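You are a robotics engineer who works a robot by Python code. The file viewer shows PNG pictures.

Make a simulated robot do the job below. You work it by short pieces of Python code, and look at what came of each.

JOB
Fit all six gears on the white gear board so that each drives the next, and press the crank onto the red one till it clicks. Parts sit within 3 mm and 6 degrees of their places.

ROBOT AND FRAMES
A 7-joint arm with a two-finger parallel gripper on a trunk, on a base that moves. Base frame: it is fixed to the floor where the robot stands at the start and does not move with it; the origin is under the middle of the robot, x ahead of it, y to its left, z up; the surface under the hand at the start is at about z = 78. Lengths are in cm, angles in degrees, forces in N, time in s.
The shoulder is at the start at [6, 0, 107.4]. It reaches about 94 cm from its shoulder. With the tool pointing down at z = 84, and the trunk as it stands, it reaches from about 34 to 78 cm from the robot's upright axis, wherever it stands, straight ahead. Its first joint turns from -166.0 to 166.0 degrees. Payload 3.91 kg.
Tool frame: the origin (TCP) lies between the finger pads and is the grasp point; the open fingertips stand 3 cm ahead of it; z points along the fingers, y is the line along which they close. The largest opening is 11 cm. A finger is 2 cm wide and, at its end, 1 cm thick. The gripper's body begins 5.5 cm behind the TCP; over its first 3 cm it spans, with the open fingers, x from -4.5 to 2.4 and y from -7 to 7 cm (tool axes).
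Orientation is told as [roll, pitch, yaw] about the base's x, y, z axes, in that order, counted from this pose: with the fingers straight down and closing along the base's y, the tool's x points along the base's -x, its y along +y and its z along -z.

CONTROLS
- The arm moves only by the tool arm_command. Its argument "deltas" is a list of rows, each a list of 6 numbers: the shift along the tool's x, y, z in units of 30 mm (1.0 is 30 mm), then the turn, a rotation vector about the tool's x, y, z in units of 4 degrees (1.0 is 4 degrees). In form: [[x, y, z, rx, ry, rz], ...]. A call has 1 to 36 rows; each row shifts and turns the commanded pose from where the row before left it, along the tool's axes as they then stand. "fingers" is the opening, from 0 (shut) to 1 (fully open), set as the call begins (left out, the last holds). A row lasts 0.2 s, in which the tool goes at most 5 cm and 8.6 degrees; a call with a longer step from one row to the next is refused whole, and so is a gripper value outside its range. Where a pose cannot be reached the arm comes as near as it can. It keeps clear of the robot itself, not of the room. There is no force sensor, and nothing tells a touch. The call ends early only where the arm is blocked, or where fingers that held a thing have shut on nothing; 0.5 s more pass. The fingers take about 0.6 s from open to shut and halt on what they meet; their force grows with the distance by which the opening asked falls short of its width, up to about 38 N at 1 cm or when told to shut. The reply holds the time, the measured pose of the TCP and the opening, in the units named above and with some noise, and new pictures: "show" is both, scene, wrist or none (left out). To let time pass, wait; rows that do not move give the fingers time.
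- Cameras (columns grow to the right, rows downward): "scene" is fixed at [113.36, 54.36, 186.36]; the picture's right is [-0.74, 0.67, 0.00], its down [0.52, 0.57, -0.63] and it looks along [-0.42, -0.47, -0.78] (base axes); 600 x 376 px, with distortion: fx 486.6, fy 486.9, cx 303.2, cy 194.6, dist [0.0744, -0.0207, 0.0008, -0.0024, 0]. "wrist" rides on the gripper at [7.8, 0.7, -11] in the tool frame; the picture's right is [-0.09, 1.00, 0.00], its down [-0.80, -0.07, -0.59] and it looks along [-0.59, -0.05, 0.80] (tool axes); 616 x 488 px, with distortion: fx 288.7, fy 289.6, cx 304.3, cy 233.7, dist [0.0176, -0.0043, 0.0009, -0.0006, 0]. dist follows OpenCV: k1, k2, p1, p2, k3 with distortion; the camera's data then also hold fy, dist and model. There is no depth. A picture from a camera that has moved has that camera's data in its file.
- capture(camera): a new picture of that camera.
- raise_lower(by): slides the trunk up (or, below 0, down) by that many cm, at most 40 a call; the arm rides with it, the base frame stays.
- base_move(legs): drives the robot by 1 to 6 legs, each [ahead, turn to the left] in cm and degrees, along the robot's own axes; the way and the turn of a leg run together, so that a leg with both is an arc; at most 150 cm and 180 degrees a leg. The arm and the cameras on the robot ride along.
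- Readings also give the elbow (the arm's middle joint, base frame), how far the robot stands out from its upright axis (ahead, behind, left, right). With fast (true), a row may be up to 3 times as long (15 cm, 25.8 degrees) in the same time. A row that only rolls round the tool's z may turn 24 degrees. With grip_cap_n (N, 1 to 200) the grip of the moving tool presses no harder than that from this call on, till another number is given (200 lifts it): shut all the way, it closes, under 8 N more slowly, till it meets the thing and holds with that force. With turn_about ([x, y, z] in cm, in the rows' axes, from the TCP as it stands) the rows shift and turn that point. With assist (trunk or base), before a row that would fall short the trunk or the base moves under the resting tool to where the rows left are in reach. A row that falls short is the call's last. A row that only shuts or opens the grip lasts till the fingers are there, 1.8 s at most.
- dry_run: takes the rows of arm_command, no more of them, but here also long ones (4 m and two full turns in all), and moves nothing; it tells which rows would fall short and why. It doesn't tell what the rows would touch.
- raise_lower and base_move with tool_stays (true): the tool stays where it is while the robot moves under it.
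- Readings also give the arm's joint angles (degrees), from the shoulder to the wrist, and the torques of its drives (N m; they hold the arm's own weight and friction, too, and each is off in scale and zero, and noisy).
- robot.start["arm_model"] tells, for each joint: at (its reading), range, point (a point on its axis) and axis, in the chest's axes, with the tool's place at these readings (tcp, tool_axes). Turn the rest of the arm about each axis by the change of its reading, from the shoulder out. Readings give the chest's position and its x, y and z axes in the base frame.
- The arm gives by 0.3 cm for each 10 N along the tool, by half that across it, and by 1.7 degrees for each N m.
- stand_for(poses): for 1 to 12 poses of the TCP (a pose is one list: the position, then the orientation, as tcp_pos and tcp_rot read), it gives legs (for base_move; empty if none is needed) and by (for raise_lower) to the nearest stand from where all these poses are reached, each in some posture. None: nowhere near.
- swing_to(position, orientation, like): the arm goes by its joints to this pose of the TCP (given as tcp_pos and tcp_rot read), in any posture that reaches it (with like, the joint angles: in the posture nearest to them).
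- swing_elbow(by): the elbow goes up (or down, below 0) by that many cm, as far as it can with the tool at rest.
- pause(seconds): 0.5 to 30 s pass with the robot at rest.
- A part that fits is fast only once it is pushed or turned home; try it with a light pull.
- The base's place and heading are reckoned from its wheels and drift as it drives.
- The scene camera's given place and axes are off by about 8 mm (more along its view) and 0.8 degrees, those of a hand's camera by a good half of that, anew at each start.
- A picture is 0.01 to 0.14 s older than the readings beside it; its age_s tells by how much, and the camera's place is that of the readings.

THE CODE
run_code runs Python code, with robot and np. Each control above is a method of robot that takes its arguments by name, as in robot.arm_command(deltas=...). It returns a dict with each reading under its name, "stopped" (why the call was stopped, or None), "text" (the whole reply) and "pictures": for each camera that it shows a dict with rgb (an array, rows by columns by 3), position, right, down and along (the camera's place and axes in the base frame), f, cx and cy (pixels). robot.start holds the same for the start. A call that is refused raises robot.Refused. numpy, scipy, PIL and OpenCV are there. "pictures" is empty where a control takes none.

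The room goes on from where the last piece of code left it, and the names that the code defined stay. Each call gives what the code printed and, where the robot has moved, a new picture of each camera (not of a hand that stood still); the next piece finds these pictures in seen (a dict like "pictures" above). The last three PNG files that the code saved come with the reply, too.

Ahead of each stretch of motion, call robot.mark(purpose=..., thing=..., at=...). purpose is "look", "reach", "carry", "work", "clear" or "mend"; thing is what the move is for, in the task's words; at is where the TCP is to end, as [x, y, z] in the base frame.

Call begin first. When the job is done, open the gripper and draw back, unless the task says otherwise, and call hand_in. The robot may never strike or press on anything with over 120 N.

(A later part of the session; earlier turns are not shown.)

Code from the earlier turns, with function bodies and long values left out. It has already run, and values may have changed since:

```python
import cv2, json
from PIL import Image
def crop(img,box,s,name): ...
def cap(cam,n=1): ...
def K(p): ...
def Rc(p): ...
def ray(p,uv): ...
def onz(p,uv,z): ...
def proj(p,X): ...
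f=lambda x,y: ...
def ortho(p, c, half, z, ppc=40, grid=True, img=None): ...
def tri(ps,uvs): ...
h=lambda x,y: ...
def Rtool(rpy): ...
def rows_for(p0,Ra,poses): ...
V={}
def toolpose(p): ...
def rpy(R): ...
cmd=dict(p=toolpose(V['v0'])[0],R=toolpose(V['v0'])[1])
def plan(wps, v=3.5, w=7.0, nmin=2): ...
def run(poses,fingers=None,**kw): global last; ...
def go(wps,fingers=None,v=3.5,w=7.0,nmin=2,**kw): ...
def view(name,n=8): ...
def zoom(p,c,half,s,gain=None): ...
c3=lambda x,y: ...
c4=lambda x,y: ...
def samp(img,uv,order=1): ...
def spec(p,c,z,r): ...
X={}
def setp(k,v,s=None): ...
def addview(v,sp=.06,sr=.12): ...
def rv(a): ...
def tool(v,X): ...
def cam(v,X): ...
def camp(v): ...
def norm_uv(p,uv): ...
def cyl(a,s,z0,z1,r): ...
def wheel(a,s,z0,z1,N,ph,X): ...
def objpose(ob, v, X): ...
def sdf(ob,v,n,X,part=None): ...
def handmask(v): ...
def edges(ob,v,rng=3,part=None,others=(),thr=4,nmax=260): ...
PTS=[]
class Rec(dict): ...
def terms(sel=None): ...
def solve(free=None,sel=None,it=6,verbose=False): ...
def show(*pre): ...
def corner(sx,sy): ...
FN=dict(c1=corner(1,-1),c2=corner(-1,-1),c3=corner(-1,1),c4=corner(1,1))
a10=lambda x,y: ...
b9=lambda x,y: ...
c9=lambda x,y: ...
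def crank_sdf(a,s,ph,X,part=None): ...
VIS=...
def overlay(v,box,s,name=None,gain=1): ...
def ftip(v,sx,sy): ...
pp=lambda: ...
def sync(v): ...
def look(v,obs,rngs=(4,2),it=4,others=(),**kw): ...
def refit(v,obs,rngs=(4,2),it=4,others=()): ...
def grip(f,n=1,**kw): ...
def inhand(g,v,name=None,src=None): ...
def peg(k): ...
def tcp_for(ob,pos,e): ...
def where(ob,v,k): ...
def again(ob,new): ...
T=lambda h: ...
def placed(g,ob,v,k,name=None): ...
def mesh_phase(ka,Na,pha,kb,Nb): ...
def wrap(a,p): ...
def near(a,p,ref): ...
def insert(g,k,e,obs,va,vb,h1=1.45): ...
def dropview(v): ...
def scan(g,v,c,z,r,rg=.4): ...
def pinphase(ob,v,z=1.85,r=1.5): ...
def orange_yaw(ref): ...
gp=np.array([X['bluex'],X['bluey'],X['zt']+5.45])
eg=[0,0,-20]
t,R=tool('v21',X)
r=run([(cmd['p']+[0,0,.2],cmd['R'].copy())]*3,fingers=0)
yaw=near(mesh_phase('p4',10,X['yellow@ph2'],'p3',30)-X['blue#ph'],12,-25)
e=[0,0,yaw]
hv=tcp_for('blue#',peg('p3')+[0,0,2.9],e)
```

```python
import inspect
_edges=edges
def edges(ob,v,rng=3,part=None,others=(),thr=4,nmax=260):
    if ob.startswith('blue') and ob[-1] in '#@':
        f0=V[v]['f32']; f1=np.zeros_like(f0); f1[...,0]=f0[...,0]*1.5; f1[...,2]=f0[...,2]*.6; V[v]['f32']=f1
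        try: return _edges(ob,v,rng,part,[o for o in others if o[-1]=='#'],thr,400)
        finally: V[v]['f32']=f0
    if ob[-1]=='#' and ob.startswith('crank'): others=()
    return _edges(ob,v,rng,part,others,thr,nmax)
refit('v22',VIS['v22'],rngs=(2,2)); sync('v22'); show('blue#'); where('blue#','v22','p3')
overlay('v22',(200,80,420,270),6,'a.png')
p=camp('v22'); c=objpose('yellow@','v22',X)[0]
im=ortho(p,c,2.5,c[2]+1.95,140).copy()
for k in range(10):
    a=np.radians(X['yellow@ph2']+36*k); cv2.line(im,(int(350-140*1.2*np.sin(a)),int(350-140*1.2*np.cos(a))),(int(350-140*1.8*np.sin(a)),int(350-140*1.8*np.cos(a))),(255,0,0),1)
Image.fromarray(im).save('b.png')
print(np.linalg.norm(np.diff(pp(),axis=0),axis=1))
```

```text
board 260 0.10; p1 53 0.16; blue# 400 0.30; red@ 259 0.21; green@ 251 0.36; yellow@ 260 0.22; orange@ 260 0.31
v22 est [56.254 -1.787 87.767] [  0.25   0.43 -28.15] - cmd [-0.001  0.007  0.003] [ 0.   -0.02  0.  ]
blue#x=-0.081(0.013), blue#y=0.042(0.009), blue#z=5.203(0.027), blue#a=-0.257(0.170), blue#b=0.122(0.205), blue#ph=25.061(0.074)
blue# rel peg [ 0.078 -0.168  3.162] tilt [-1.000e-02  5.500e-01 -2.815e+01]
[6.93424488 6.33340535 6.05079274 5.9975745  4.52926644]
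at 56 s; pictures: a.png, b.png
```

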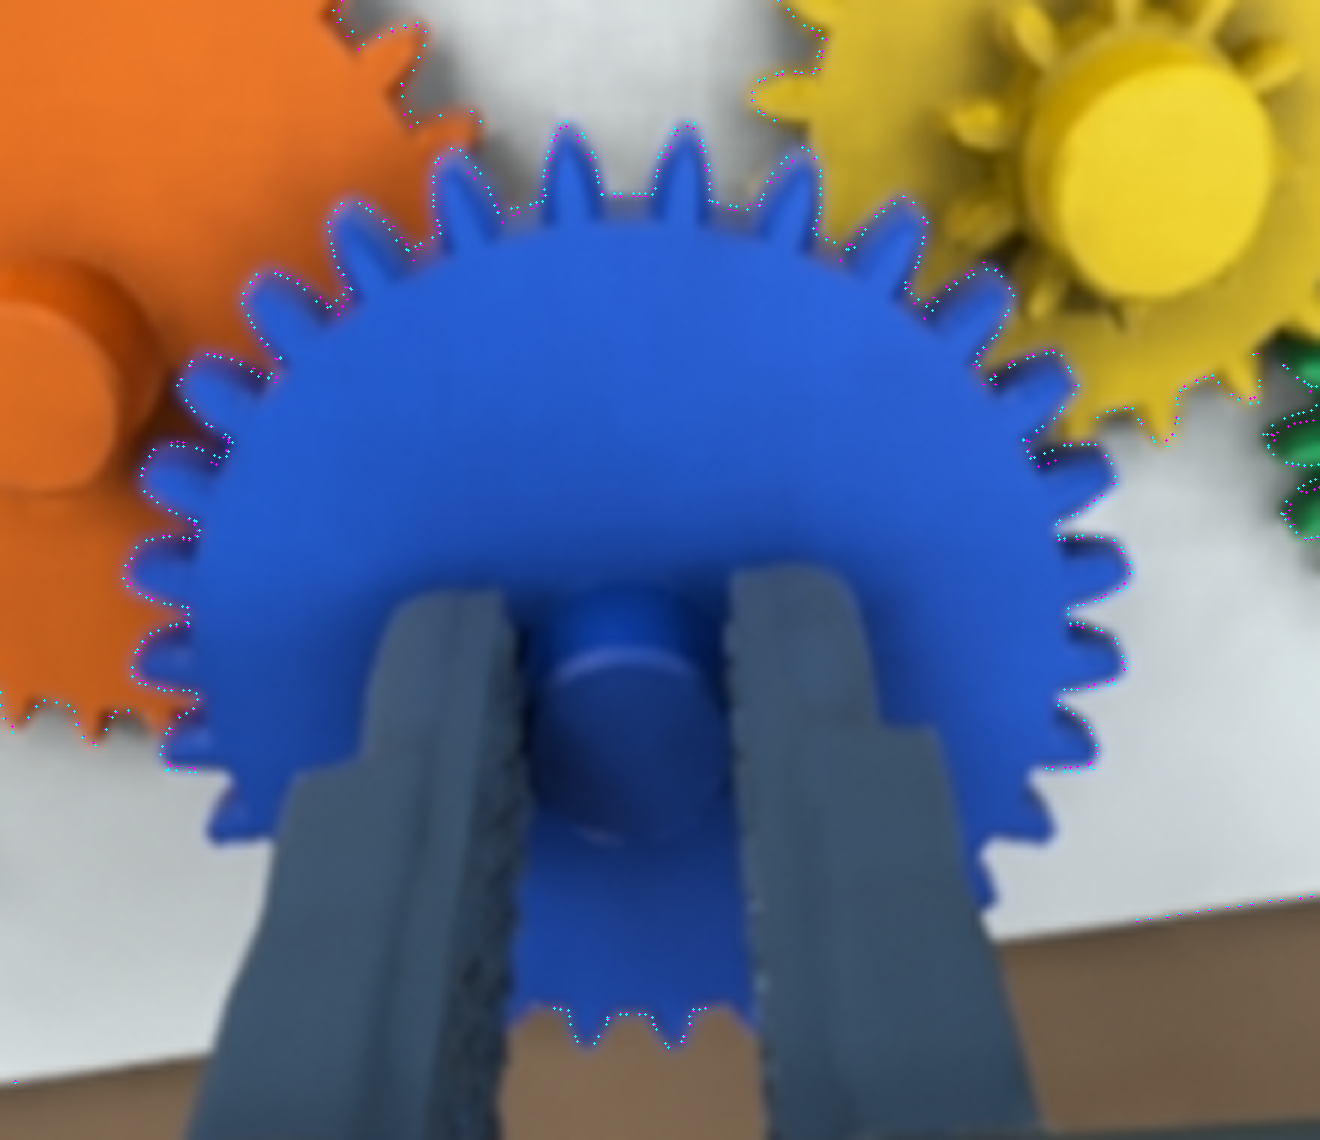

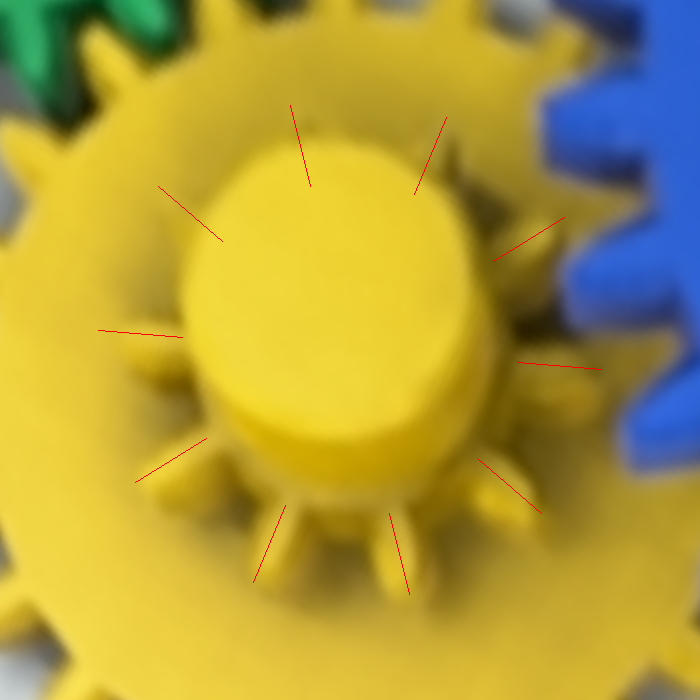

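```python
yaw=near(mesh_phase('p4',10,X['yellow@ph2'],'p3',30)-X['blue#ph'],12,yaw); print(yaw); e=[0,0,yaw]
obs=['board','p1','red@','green@','yellow@','orange@']
run([(tcp_for('blue#',peg('p3')+[0,0,h],e),Rtool(e)) for h in (2.75,2.4,2.1,1.8,1.45)])
again('blue#','blue1#'); look('v23',obs+['blue1#']); sync('v23'); show('blue1#'); where('blue1#','v23','p3')
assert (objpose('blue1#','v23',X)[0]-peg('p3'))[2]<1.7
run([(tcp_for('blue1#',peg('p3')+[0,0,h],e),Rtool(e)) for h in (1.15,0.9,0.7,0.55)])
def renew(g,a,b):
    for k,s in dict(x=.04,y=.04,z=.06,ph=5,ph2=5).items():
        if g+a+k in X: setp(g+b+k,X[g+a+k],s)
renew('orange','@','1@'); renew('yellow','@','1@')
again('blue1#','blue2#'); look('v24',['board','p1','red@','green@','yellow1@','orange1@','blue2#'],rngs=(5,4,3,2)); 
print((tool('v24',X)[0]-cmd['p']).round(3)); show('blue2#','orange1@','yellow1@'); where('blue2#','v24','p3')
overlay('v24',(60,0,616,280),3,'a.png')
```

```text
-28.52826555479828
t 57.0 stop None cmd [56.15 -1.58 86.05] [  0.     0.   -28.53] cam [56.17 -1.6  86.  ] [ -0.13  -0.59 -28.64] read [55.84, -1.54, 86.01] [-0.2, -0.7, -28.6] grip 1.86 
   q [11.2, 29.0, -19.3, 137.3, 32.0, 17.0, -30.6] tau [-0.03, -15.05, -0.93, -3.55, 0.08, -0.07, 0.03] trunk [-51.9, 9.1]
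board 260 0.07; p1 59 0.16; red@ 259 0.24; green@ 248 0.30; yellow@ 260 0.30; orange@ 260 0.28; blue1# 399 0.32
v23 est [56.078 -1.546 86.007] [ -0.09  -0.49 -28.67] - cmd [-0.074  0.034 -0.048] [-0.09 -0.49 -0.14]
blue1#x=-0.083(0.013), blue1#y=0.039(0.010), blue1#z=5.226(0.027), blue1#a=-0.308(0.181), blue1#b=0.637(0.218), blue1#ph=25.007(0.074)
blue1# rel peg [-0.037 -0.005  1.377] tilt [ -0.4    0.14 -28.67]
t 58.1 stop None cmd [56.15 -1.57 85.18] [  0.     0.   -28.53] cam [56.21 -1.56 85.02] [ -0.2    0.09 -28.61] read [56.04, -1.59, 85.17] [-0.1, 0.1, -28.7] grip 1.86 
   q [12.3, 30.6, -18.1, 136.7, 32.6, 16.6, -31.2] tau [-0.16, -15.77, -0.76, -4.44, 0.1, -0.22, 0.04] trunk [-51.9, 9.1]
board 260 0.07; p1 62 0.13; red@ 260 0.20; green@ 248 0.29; yellow1@ 260 0.34; orange1@ 260 0.30; blue2# 399 0.34
[-0.017  0.022  0.007]
orange1@x=51.593(0.011), orange1@y=-5.918(0.014), orange1@z=0.045(0.021), orange1@ph=-5.594(0.065), yellow1@x=55.735(0.013), yellow1@y=4.427(0.010), yellow1@z=-0.023(0.027), yellow1@ph=3.975(0.084), yellow1@ph2=13.600(0.000), blue2#x=-0.079(0.013), blue2#y=0.043(0.010), blue2#z=5.224(0.026), blue2#a=-0.238(0.184), blue2#b=0.708(0.218), blue2#ph=24.999(0.076)
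blue2# rel peg [-0.035  0.019  0.552] tilt [ -0.35   0.87 -28.61]
at 58 s; pictures: scene, wrist, a.png
```

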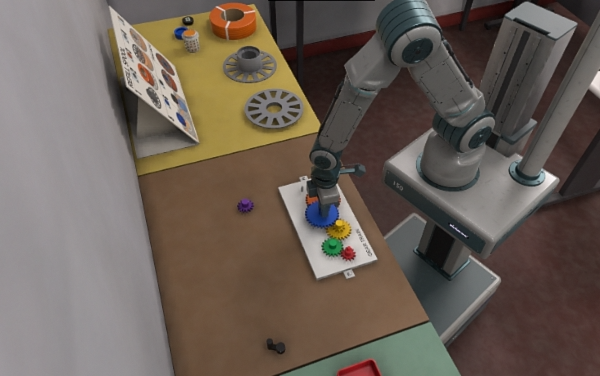

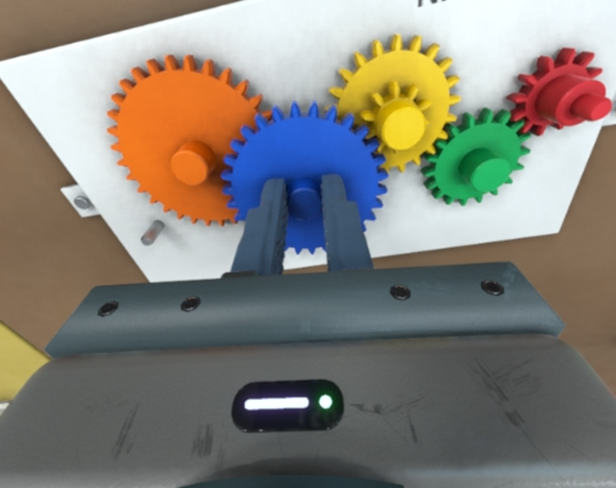

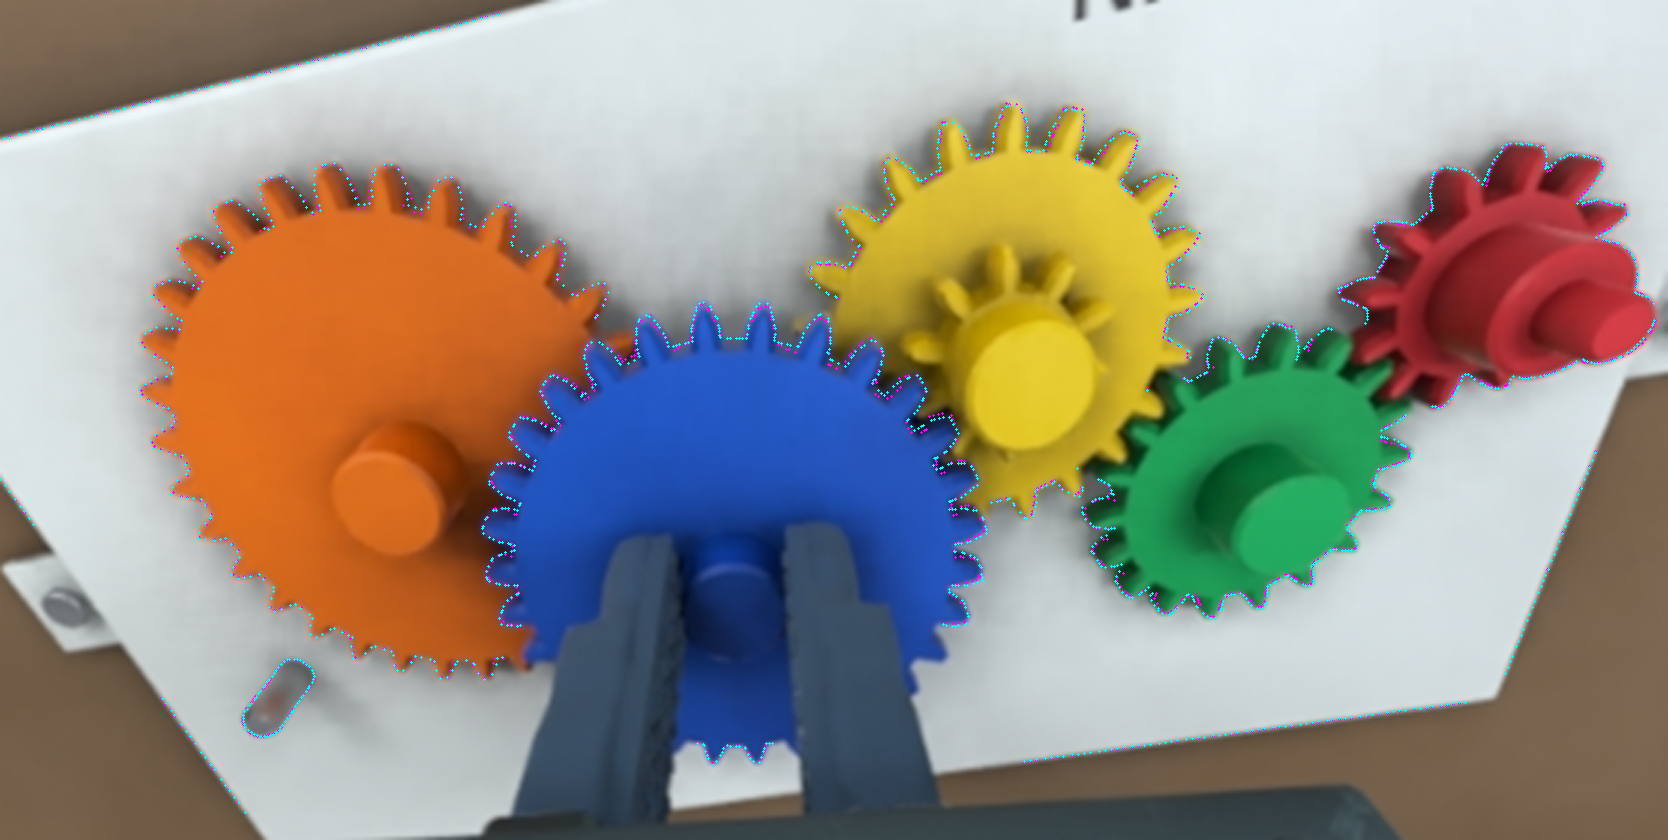

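```python
sync('v24')
run([(tcp_for('blue2#',peg('p3')+[0,0,h],e),Rtool(e)) for h in (0.3,0.05)])
renew('orange','1@','2@')
again('blue2#','blue3#'); look('v25',['board','p1','red@','green@','yellow1@','orange2@','blue3#'],rngs=(4,3,2)); 
print((tool('v25',X)[0]-cmd['p']).round(3)); show('blue3#','orange2@'); where('blue3#','v25','p3')
```

```text
v24 est [56.134 -1.548 85.187] [ -0.11   0.16 -28.6 ] - cmd [-0.017  0.022  0.007] [-0.11  0.16 -0.08]
t 58.8 stop None cmd [56.15 -1.57 84.68] [  0.     0.   -28.53] cam [56.18 -1.6  84.73] [ -0.2    0.2  -28.75] read [56.06, -1.59, 84.84] [-0.3, 0.2, -28.8] grip 1.86 
   q [12.8, 31.2, -17.6, 136.5, 33.0, 16.2, -31.4] tau [-0.34, -15.78, -0.15, -5.1, 0.29, -0.64, 0.02] trunk [-51.9, 9.1]
board 260 0.06; p1 64 0.14; red@ 258 0.22; green@ 251 0.27; yellow1@ 260 0.33; orange2@ 259 0.26; blue3# 400 0.33
[ 0.007 -0.01   0.078]
orange2@x=51.591(0.011), orange2@y=-5.906(0.013), orange2@z=0.050(0.020), orange2@ph=-5.574(0.064), blue3#x=-0.065(0.012), blue3#y=0.051(0.009), blue3#z=5.212(0.024), blue3#a=-0.135(0.183), blue3#b=0.707(0.194), blue3#ph=25.013(0.074)
blue3# rel peg [-0.025  0.     0.136] tilt [ -0.23   0.99 -28.76]
at 59 s; pictures: scene, wrist
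```

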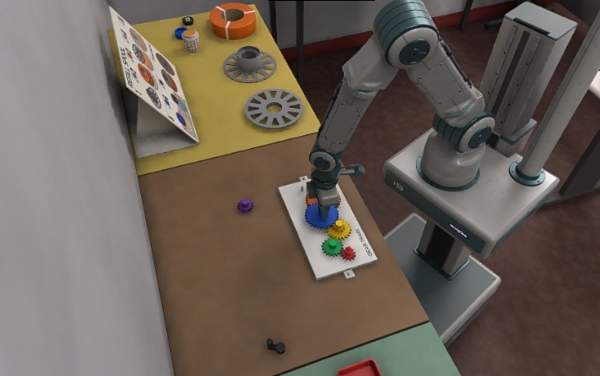

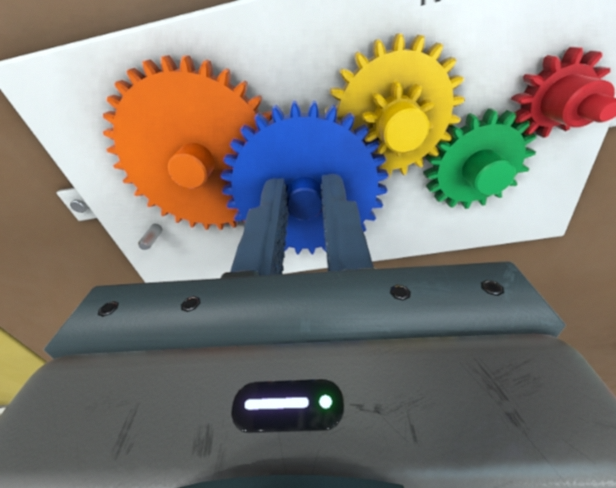

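```python
placed('blue','blue3#','v25','p3')
robot.mark(purpose='clear',thing='blue gear',at=(cmd['p']+[0,0,3]).round(2).tolist())
grip(0.33)
look('v26',['board','p1','red@','green@','yellow1@','orange2@','blue@'],rngs=(3,2)); sync('v26'); print(objpose('blue@','v26',X)[0]-peg('p3'))
assert X['blue@z']<.25
gp=np.array([X['purplex'],X['purpley'],X['zt']+4.3]); eg=[0,0,-35]
robot.mark(purpose='reach',thing='purple gear',at=gp.round(2).tolist())
go([(cmd['p']+[0,0,2.6],e),((cmd['p']+gp)/2+[0,0,4.6],[0,0,-32]),(gp+[0,0,2.8],eg),(gp,eg)],v=3)
look('v27',['purple'],rngs=(5,3,2)); sync('v27'); t,R=tool('v27',X); print(R.T@(objpose('purple','v27',X)[0]-t))
overlay('v27',(150,50,450,280),3,'a.png')
```

```text
t 59.5 stop None cmd [56.15 -1.57 84.68] [  0.     0.   -28.53] cam [56.31 -1.53 84.48] [ -0.14   0.25 -28.77] read [56.23, -1.56, 84.63] [-0.3, 0.2, -28.8] grip 3.65 
   q [12.8, 31.5, -17.5, 136.3, 33.1, 16.1, -31.3] tau [0.16, -15.94, -0.8, -2.73, 0.08, -0.1, 0.03] trunk [-51.9, 9.1]
board 260 0.07; p1 64 0.10; red@ 259 0.20; green@ 249 0.27; yellow1@ 260 0.36; orange2@ 259 0.30; blue@ 398 0.42
v26 est [56.347 -1.586 84.638] [ -0.13   0.26 -28.79] - cmd [ 0.196 -0.017 -0.047] [-0.13  0.26 -0.26]
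[ 0.01198939 -0.01308603  0.09596912]
t 62.4 stop None cmd [ 68.82 -19.54  82.66] [  0.   0. -35.] cam [ 68.69 -19.56  82.76] [ 3.000e-02 -1.200e-01 -3.461e+01] read [68.59, -19.61, 82.88] [0.0, -0.2, -34.7] grip 3.65 
   q [21.9, 51.6, -24.1, 95.7, 30.5, 39.2, -27.5] tau [-0.35, -23.35, -2.89, -5.18, 0.05, -0.06, 0.03] trunk [-51.9, 9.1]
purple 195 0.24
v27 est [ 68.699 -19.458  82.784] [  0.04  -0.14 -34.61] - cmd [-0.12   0.087  0.119] [ 0.04 -0.14  0.39]
[-1.42334044e-01 -1.73070860e-03  4.42360427e+00]
at 62 s; pictures: scene, wrist, a.png
```

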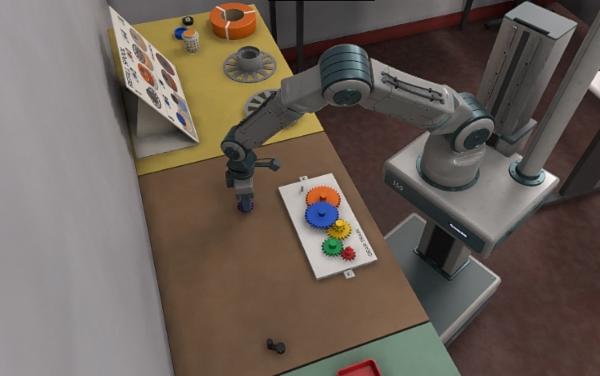

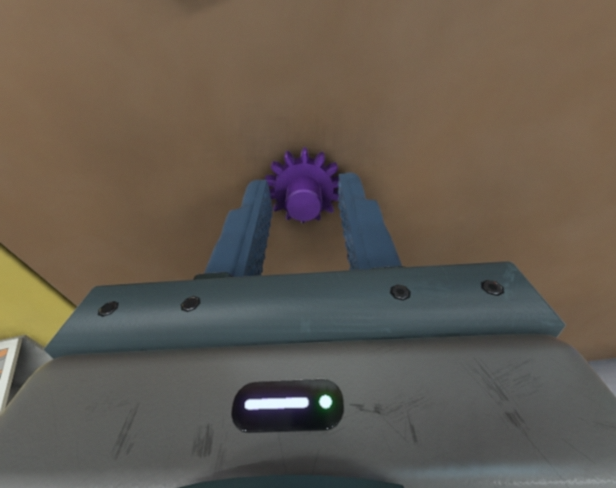

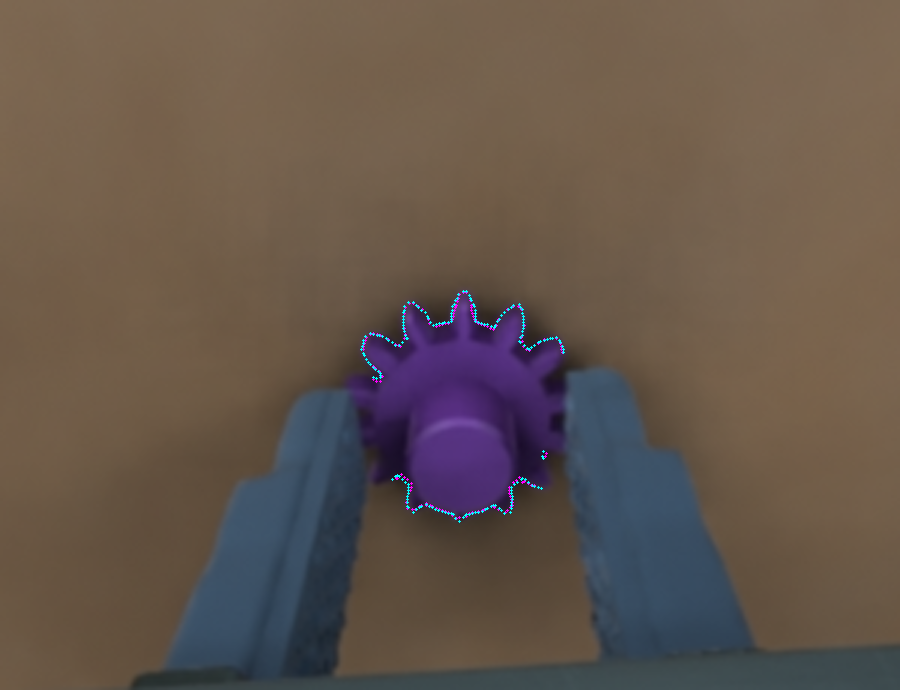

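```python
r=grip(0); inhand('purple','v27'); assert 1.4<r['grip_width']<2.3
yaw=near(mesh_phase('p2',32,X['orange2@ph'],'p1',14)-X['purple#ph'],360/14,-30); print(yaw)
e=[0,0,yaw]; hv=tcp_for('purple#',peg('p1')+[0,0,2.8],e)
robot.mark(purpose='carry',thing='purple gear',at=tcp_for('purple#',peg('p1'),e).round(2).tolist())
go([(cmd['p']+[-.3,0,3.0],eg),((cmd['p']+hv)/2+[0,0,3.3],[0,0,(yaw-35)/2]),(hv+[1,-.4,0.8],e),(hv,e)],v=3)
look('v28',['board','purple#','yellow1@','orange2@','blue@']); sync('v28'); show('purple#','blue@'); where('purple#','v28','p1')
overlay('v28',(100,0,616,280),3,'a.png')
```

```text
t 63.0 stop None cmd [ 68.7  -19.46  82.78] [  0.04  -0.14 -34.61] cam [ 68.7  -19.56  82.76] [  0.04  -0.14 -34.61] read [68.6, -19.61, 82.88] [0.1, -0.2, -34.7] grip 1.86 
   q [21.9, 51.6, -24.1, 95.6, 30.6, 39.2, -27.5] tau [-0.29, -22.81, -3.1, -5.36, 0.0, -0.01, 0.08] trunk [-51.9, 9.1]
in hand [-1.420e-01 -2.000e-03  4.424e+00]
-26.936728565137532
t 65.3 stop None cmd [ 53.58 -12.46  86.63] [  0.     0.   -26.94] cam [ 53.61 -12.49  86.62] [ -0.23   0.17 -27.27] read [53.62, -12.49, 86.7] [-0.3, 0.1, -27.3] grip 1.86 
   q [25.3, 32.0, -22.4, 128.4, 28.9, 24.3, -44.3] tau [-0.51, -16.93, -1.95, -4.08, -0.1, 0.08, 0.11] trunk [-51.9, 9.1]
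board 260 0.06; purple# 139 0.35; yellow1@ 13 0.45; orange2@ 260 0.30; blue@ 391 0.32
v28 est [ 53.671 -12.376  86.691] [ -0.13   0.12 -27.34] - cmd [0.093 0.089 0.057] [-0.13  0.12 -0.4 ]
blue@x=56.248(0.009), blue@y=-1.555(0.008), blue@z=0.075(0.020), blue@ph=-3.804(0.046), purple#x=-0.184(0.018), purple#y=0.049(0.012), purple#z=4.477(0.034), purple#a=-0.125(0.370), purple#b=-0.943(0.546), purple#ph=44.899(0.270)
purple# rel peg [0.145 0.106 2.778] tilt [ -0.25  -0.83 -27.34]
at 65 s; pictures: scene, wrist, a.png
```

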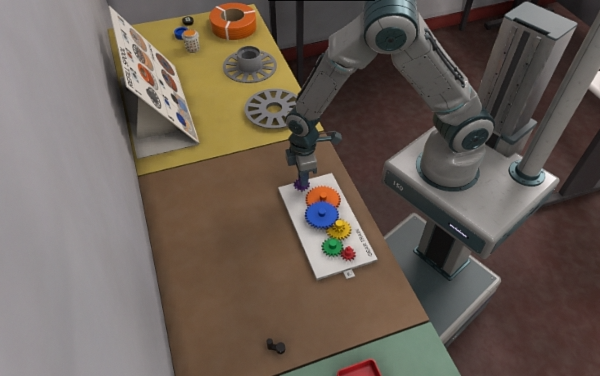

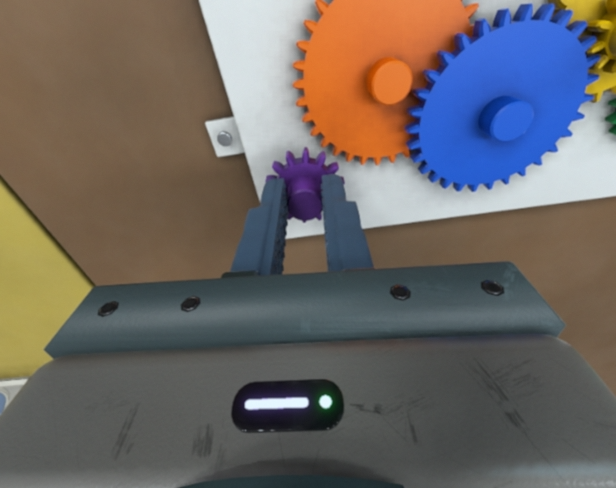

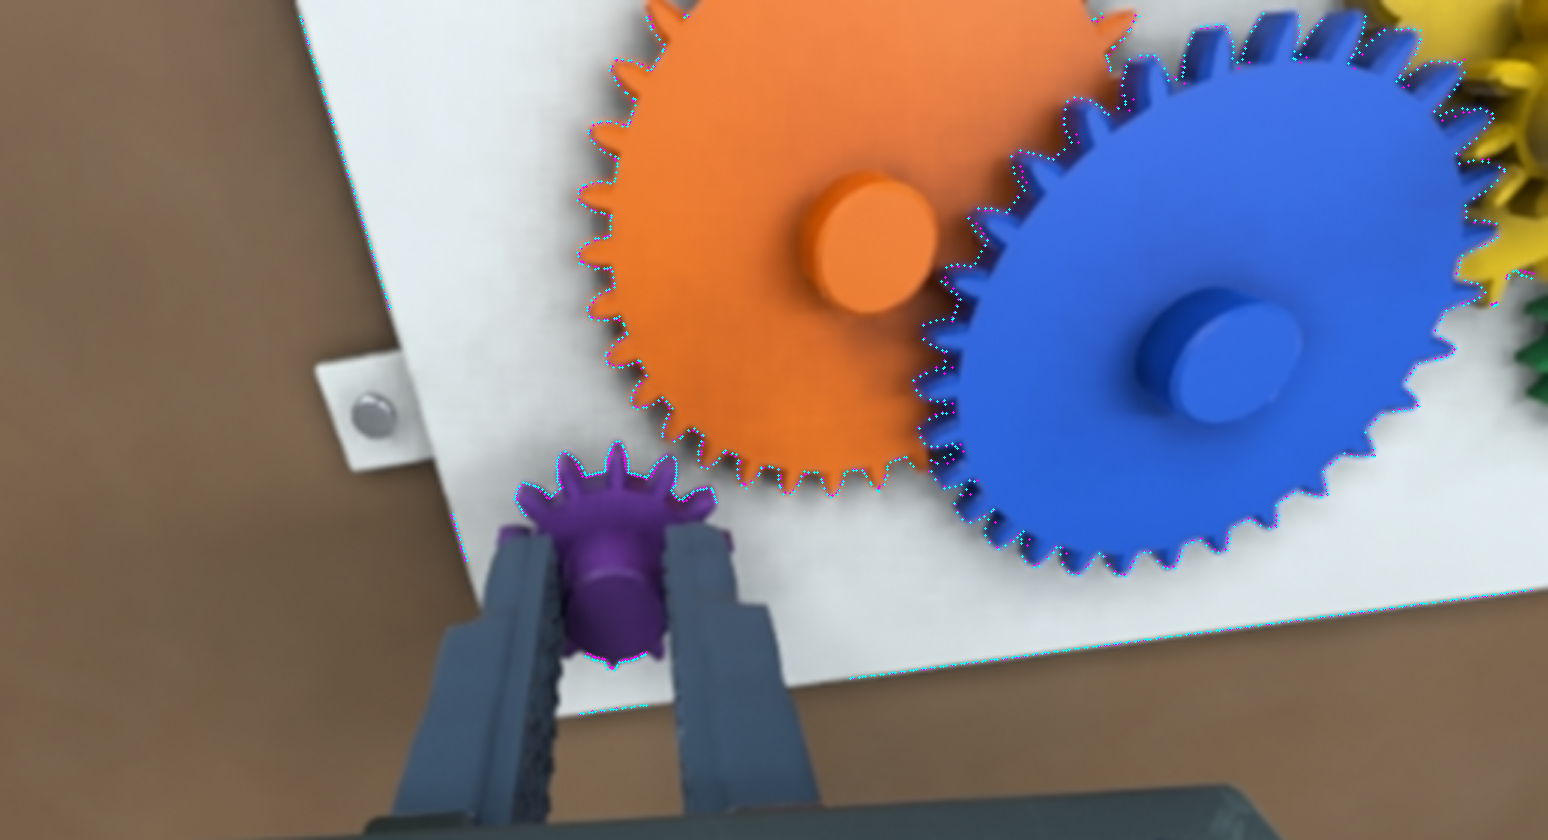

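```python
yaw=near(mesh_phase('p2',32,X['orange2@ph'],'p1',14)-X['purple#ph'],360/14,yaw); print(yaw); e=[0,0,yaw]
X['purple#x']=-.16
insert('purple','p1',e,['board','orange2@','blue@'],'v29','v30')
overlay(list(V)[-1],(150,50,500,280),4,'a.png')
```

```text
-26.71021833116213
t 66.4 stop None cmd [ 53.54 -12.5   85.36] [  0.     0.   -26.71] cam [ 53.6  -12.57  85.3 ] [  0.09  -0.08 -26.32] read [53.5, -12.56, 85.24] [-0.1, -0.1, -26.4] grip 1.86 
   q [27.9, 33.7, -19.9, 128.6, 30.3, 22.0, -46.9] tau [0.11, -17.24, -1.22, -3.93, 0.11, -0.14, 0.0] trunk [-51.9, 9.1]
board 260 0.06; orange2@ 260 0.30; blue@ 390 0.28; purple1# 115 0.28
v29 est [ 53.522 -12.464  85.368] [ 8.000e-02  1.000e-02 -2.643e+01] - cmd [-0.013  0.036  0.007] [0.08 0.01 0.28]
purple1#x=-0.222(0.026), purple1#y=0.050(0.015), purple1#z=4.575(0.062), purple1#a=-0.363(0.726), purple1#b=-0.840(0.802), purple1#ph=45.098(0.323)
purple1# rel peg [0.046 0.016 1.36 ] tilt [ -0.28  -0.83 -26.42]
t 67.5 stop None cmd [ 53.48 -12.47  84.01] [  0.     0.   -26.71] cam [ 53.49 -12.39  83.88] [  0.07  -0.09 -26.84] read [53.39, -12.59, 84.05] [0.0, -0.1, -26.8] grip 1.86 
   q [29.5, 35.4, -18.0, 128.5, 31.7, 20.1, -47.7] tau [0.02, -16.38, -1.03, -3.83, 0.09, -0.17, 0.04] trunk [-51.9, 9.1]
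board 260 0.06; orange2@ 259 0.30; blue@ 390 0.28; purple2# 98 0.27
v30 est [ 53.512 -12.473  84.094] [ 1.300e-01 -1.000e-02 -2.692e+01] - cmd [ 0.032 -0.     0.085] [ 0.13 -0.01 -0.21]
purple2#x=-0.252(0.028), purple2#y=0.040(0.016), purple2#z=4.650(0.060), purple2#a=-0.791(0.752), purple2#b=-0.238(0.775), purple2#ph=45.330(0.371)
purple2# rel peg [ 0.053 -0.018  0.013] tilt [ -0.67  -0.25 -26.92]
at 67 s; pictures: scene, wrist, a.png
```

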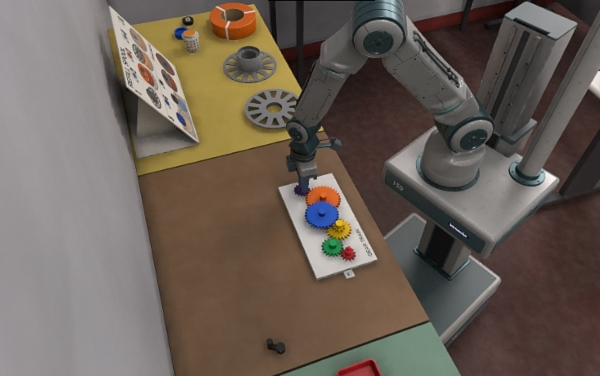

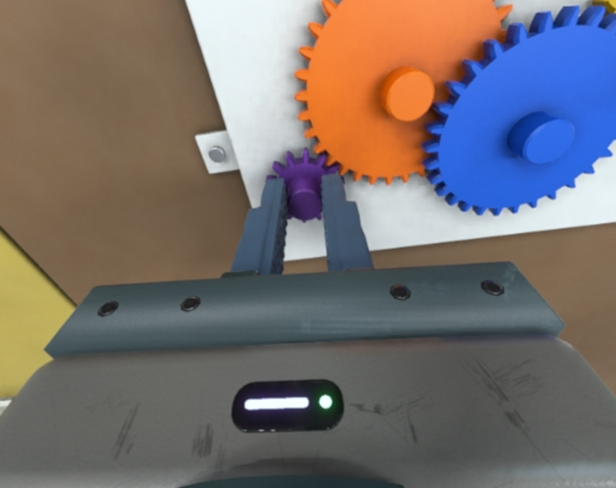

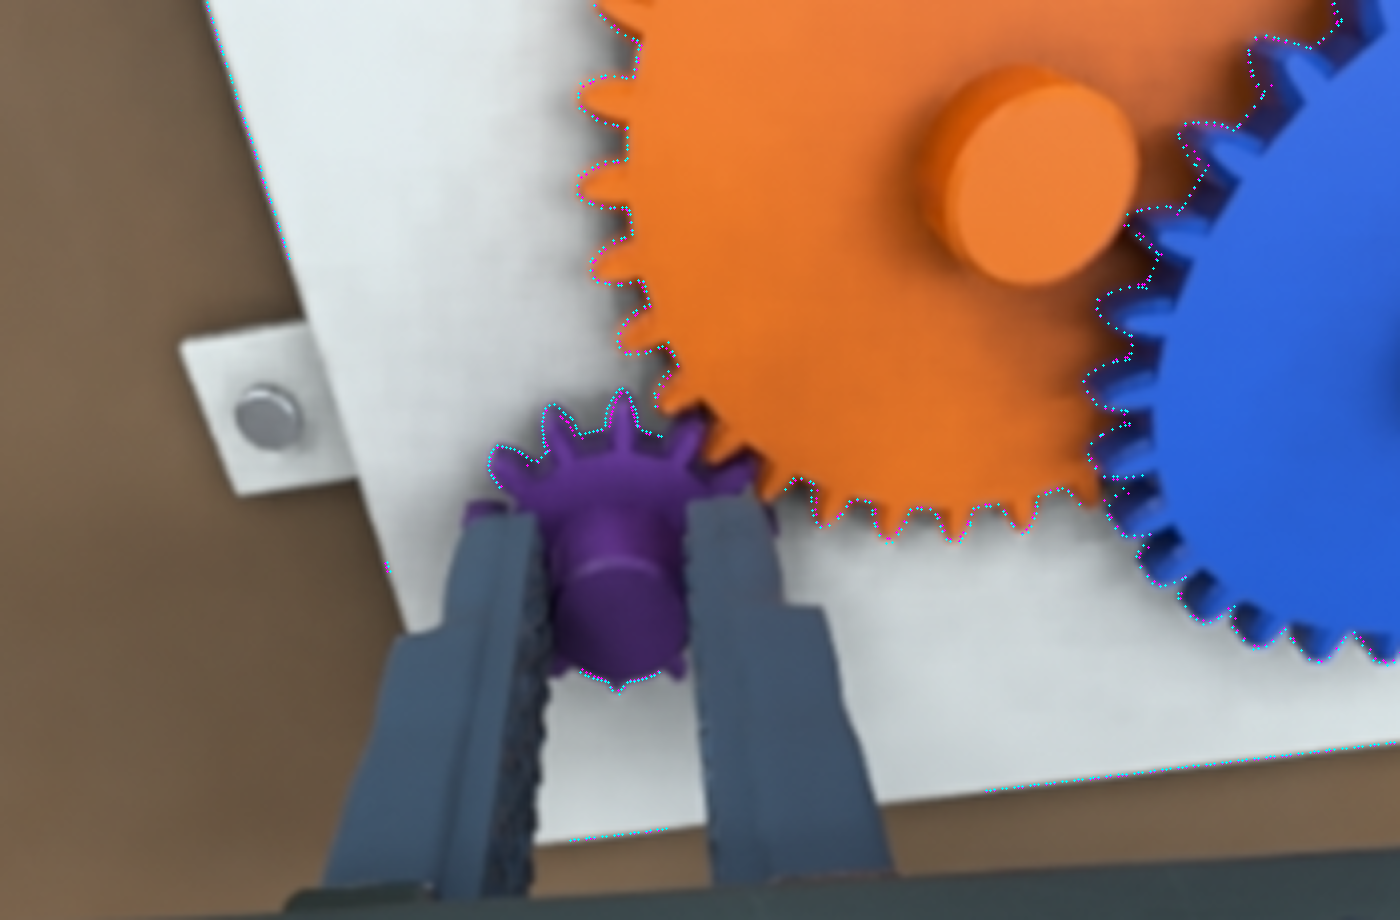

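```python
placed('purple','purple2#','v30','p1')
robot.mark(purpose='clear',thing='purple gear',at=(cmd['p']+[0,0,3]).round(2).tolist())
grip(0.36)
look('v31',['board','orange2@','blue@','purple@'],rngs=(3,2)); sync('v31'); print(objpose('purple@','v31',X)[0]-peg('p1'))
PTS.append(('v21','crank',FN['crank'],((1183+.5)/3-.5+100,(703+.5)/3-.5),.5))
isC=lambda k:k.startswith('C') or k.startswith('crank')
solve(free=isC,sel=lambda ob,v:ob in('crank','handle'))
for rng in (5,4,3,2,2):
    for v in ('v3','v21','s0'): edges('crank',v,rng if v!='s0' else 2)
    solve(free=isC,sel=lambda ob,v:ob in('crank','handle'),verbose=rng==2)
show('C','crank','hs','rs','hk','rk')
Image.fromarray(np.hstack([overlay('v3',(240,215,310,285),8,gain=2),overlay('v21',(440,200,520,280),7,gain=2),overlay('s0',(258,328,293,363),16,gain=2)])).save('a.png')
```

```text
t 68.0 stop None cmd [ 53.51 -12.47  84.09] [ 1.300e-01 -1.000e-02 -2.692e+01] cam [ 53.42 -12.59  83.79] [  0.09  -0.1  -26.91] read [53.39, -12.62, 83.91] [0.0, -0.1, -26.8] grip 3.97 
   q [29.6, 35.6, -17.9, 128.4, 31.7, 20.0, -47.8] tau [-0.18, -17.59, -1.28, -3.46, -0.01, -0.03, 0.05] trunk [-51.9, 9.1]
board 260 0.05; orange2@ 259 0.29; blue@ 374 0.24; purple@ 182 0.25
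v31 est [ 53.507 -12.495  83.905] [  0.11  -0.12 -26.94] - cmd [-0.005 -0.023 -0.189] [-0.02 -0.11 -0.02]
[ 0.05411598 -0.01156183 -0.05211191]
crank/v3 55 0.22; crank/v21 113 0.11; crank/s0 48 0.27; crank/v3/pt 2 0.35; crank/s0/pt 2 0.40; handle/s0/pt 2 0.07; crank/v21/pt 2 0.99
crank/v3 55 0.19; crank/v21 114 0.12; crank/s0 49 0.27; crank/v3/pt 2 0.35; crank/s0/pt 2 0.40; handle/s0/pt 2 0.04; crank/v21/pt 2 1.00
rk=0.994(0.004), hk=2.493(0.007), hk2=3.241(0.043), hs=3.553(0.012), rs=0.475(0.006), crankx=88.201(0.015), cranky=18.475(0.007), crankph=-56.932(1.925), Chk=1.524(0.024), Crk=1.084(0.009), CL=2.536(0.042), Crh=0.782(0.046), Chh=2.735(0.287), Ca0=0.865(0.096), Ca1=1.051(0.115), Caw=0.324(0.106)
at 68 s; pictures: scene, wrist, a.png
```

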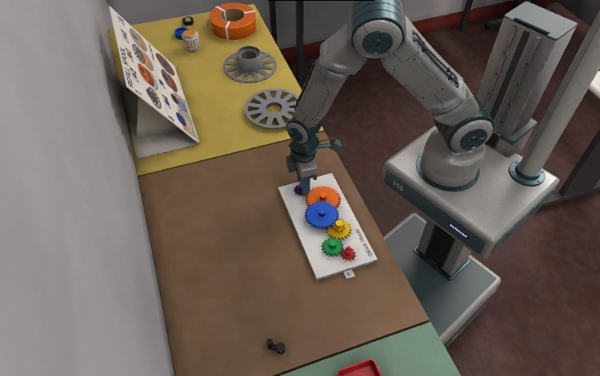

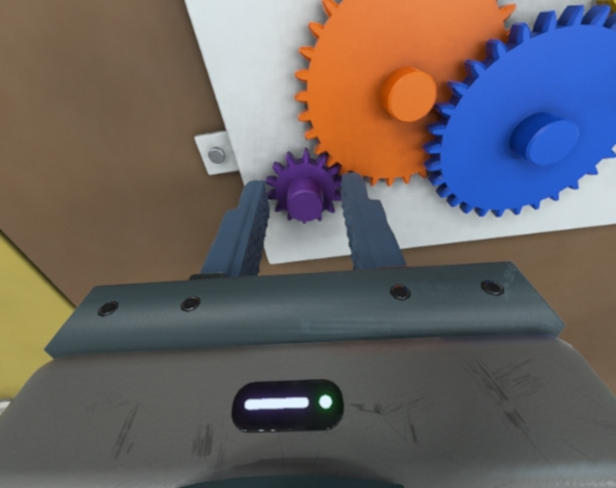

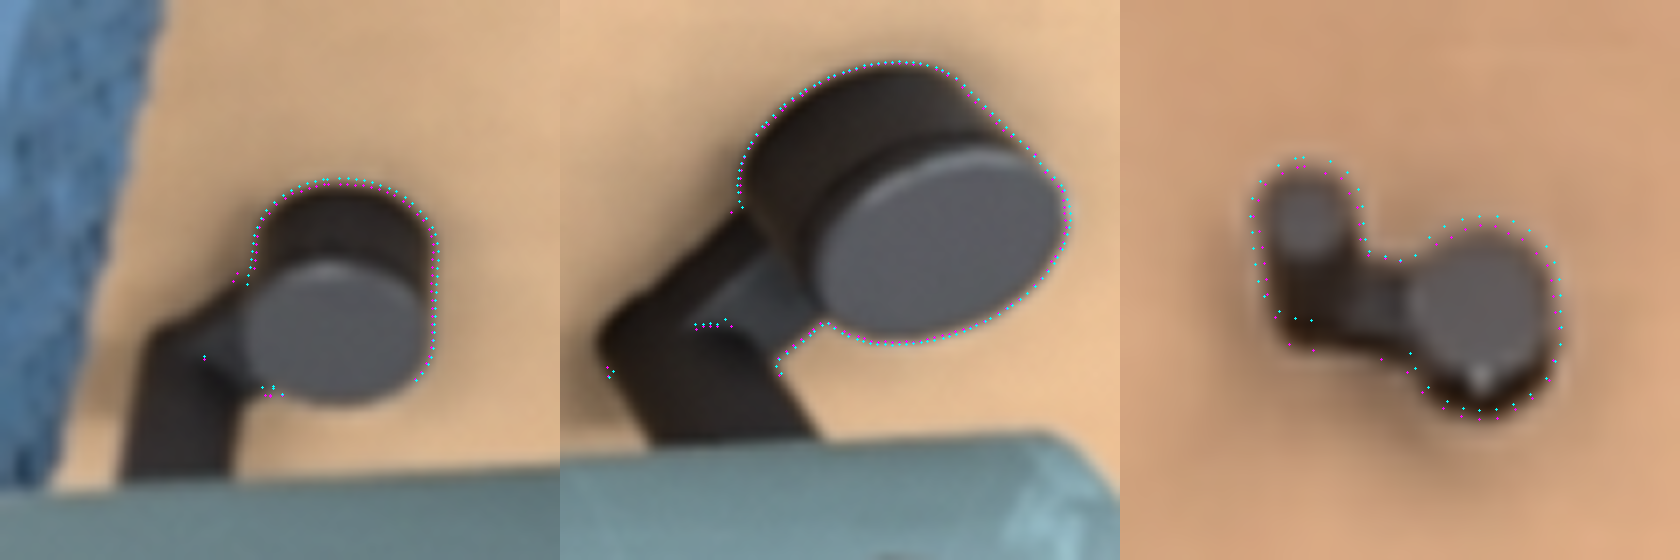

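```python
def crank_sdf(a,s,ph,X,part=None):
    u=np.array([np.cos(np.radians(ph)),np.sin(np.radians(ph))]); w=np.array([-u[1],u[0]])
    if part=='top': return cyl(a,s,X['Chk'],X['Chk'],X['Crk'])
    sd=np.minimum(cyl(a,s,0,X['Chk'],X['Crk']),cyl(a-u*X['CL'],s,X['Ca1'],X['Chh'],X['Crh']))
    L=X['CL']+X['Cex']
    for z in np.linspace(X['Ca0'],X['Ca1'],6):
        q=a+s*z; sd=np.minimum(sd,np.maximum(np.abs(q@u-L/2)-L/2,np.abs(q@w)-X['Caw']))
    return sd
uv3=((150+.5)/8-.5+240,(335+.5)/8-.5+215); uv21=((597-560+.5)/7-.5+440,(335+.5)/7-.5+200)
print(onz(camp('v3'),uv3,X['zt'])-objpose('crank','v3',X)[0],onz(camp('v21'),uv21,X['zt'])-objpose('crank','v3',X)[0])
setp('Ca0',0,.05); setp('Ca1',.6,.2); setp('Caw',.5,.1); setp('Cex',.3,.3); setp('Crh',.65,.1); setp('CL',2.4,.3); setp('crankph',-47,10); setp('Chh',4,1)
for rng in (5,4,3,2,2):
    for v in ('v3','v21','s0'): edges('crank',v,rng if v!='s0' else 2)
    solve(free=isC,sel=lambda ob,v:ob in('crank','handle'),verbose=rng==2)
show('C','crank')
Image.fromarray(np.hstack([overlay('v3',(240,215,310,285),8,gain=2),overlay('v21',(440,200,520,280),7,gain=2),overlay('s0',(258,328,293,363),16,gain=2)])).save('a.png')
```

```text
[[ 1.07225443 -2.54228815  0.        ]] [[ 1.23111352 -2.62888239  0.        ]]
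crank/v3 60 0.16; crank/v21 134 0.14; crank/s0 54 0.29; crank/v3/pt 2 0.35; crank/s0/pt 2 0.39; handle/s0/pt 2 0.11; crank/v21/pt 2 0.99
crank/v3 60 0.16; crank/v21 135 0.15; crank/s0 55 0.29; crank/v3/pt 2 0.36; crank/s0/pt 2 0.39; handle/s0/pt 2 0.11; crank/v21/pt 2 0.99
crankx=88.205(0.015), cranky=18.477(0.007), crankph=-54.206(0.973), Chk=1.519(0.024), Crk=1.085(0.010), CL=2.493(0.047), Crh=0.705(0.045), Chh=3.104(0.238), Ca0=0.023(0.031), Ca1=0.709(0.045), Caw=0.614(0.026), Cex=0.469(0.054)
at 68 s; pictures: a.png
```

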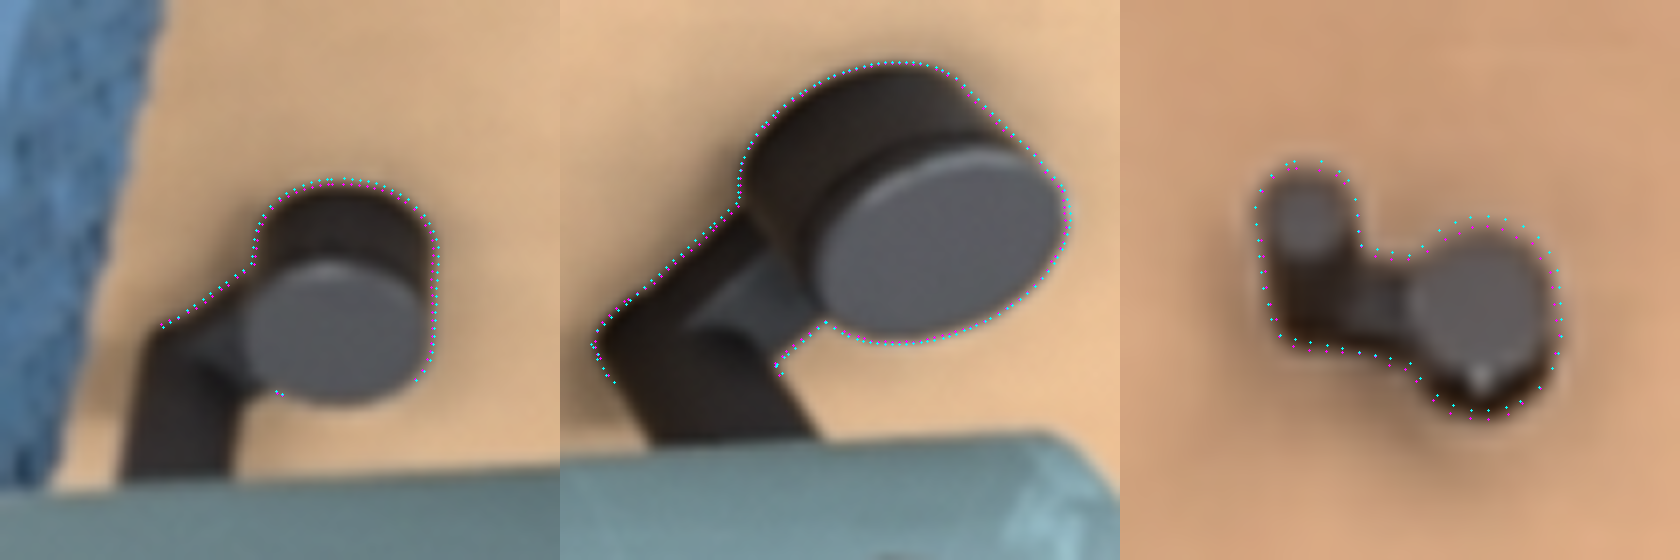

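```python
gp=np.array([X['crankx'],X['cranky'],X['zt']+3.22]); eg=[0,0,-52]
robot.mark(purpose='reach',thing='crank',at=gp.round(2).tolist())
pl=plan([(cmd['p']+[0,0,3.0],e),((cmd['p']+gp)/2+[0,0,6],[0,0,-40]),(gp+[-1,-.8,3.8],eg),(gp+[0,0,1.9],eg)])
d=robot.dry_run(deltas=rows_for(cmd['p'],cmd['R'],pl+[(gp,Rtool(eg))]))['text']; print(d); assert 'every row' in d
run(pl)
look('v32',['crank'],rngs=(5,3,2)); sync('v32'); t,R=tool('v32',X); print(R.T@(objpose('crank','v32',X)[0]-t)); show('C','crank')
overlay('v32',(230,110,380,270),6,'a.png',gain=1.6)
```

```text
every row is in reach
t 72.5 stop None cmd [88.2  18.48 83.52] [  0.   0. -52.] cam [88.12 18.45 83.4 ] [ 1.200e-01 -4.000e-02 -5.161e+01] read [87.97, 18.43, 83.44] [0.1, -0.1, -51.6] grip 3.97 
   q [-21.6, 60.6, -31.0, 77.0, 34.8, 51.7, 33.3] tau [-0.76, -25.76, -3.88, -6.0, 0.1, -0.08, 0.03] trunk [-51.9, 9.1]
crank 198 0.16
v32 est [87.954 18.312 83.431] [  0.11  -0.09 -51.6 ] - cmd [-0.251 -0.165 -0.088] [ 0.11 -0.09  0.4 ]
[-0.03426782  0.32828225  5.04469402]
crankx=88.245(0.023), cranky=18.489(0.017), crankph=-55.232(0.253), Chk=1.516(0.023), Crk=1.091(0.008), CL=2.448(0.036), Crh=0.661(0.008), Chh=3.319(0.056), Ca0=0.012(0.025), Ca1=0.764(0.029), Caw=0.582(0.012), Cex=0.526(0.044)
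at 72 s; pictures: scene, wrist, a.png
```

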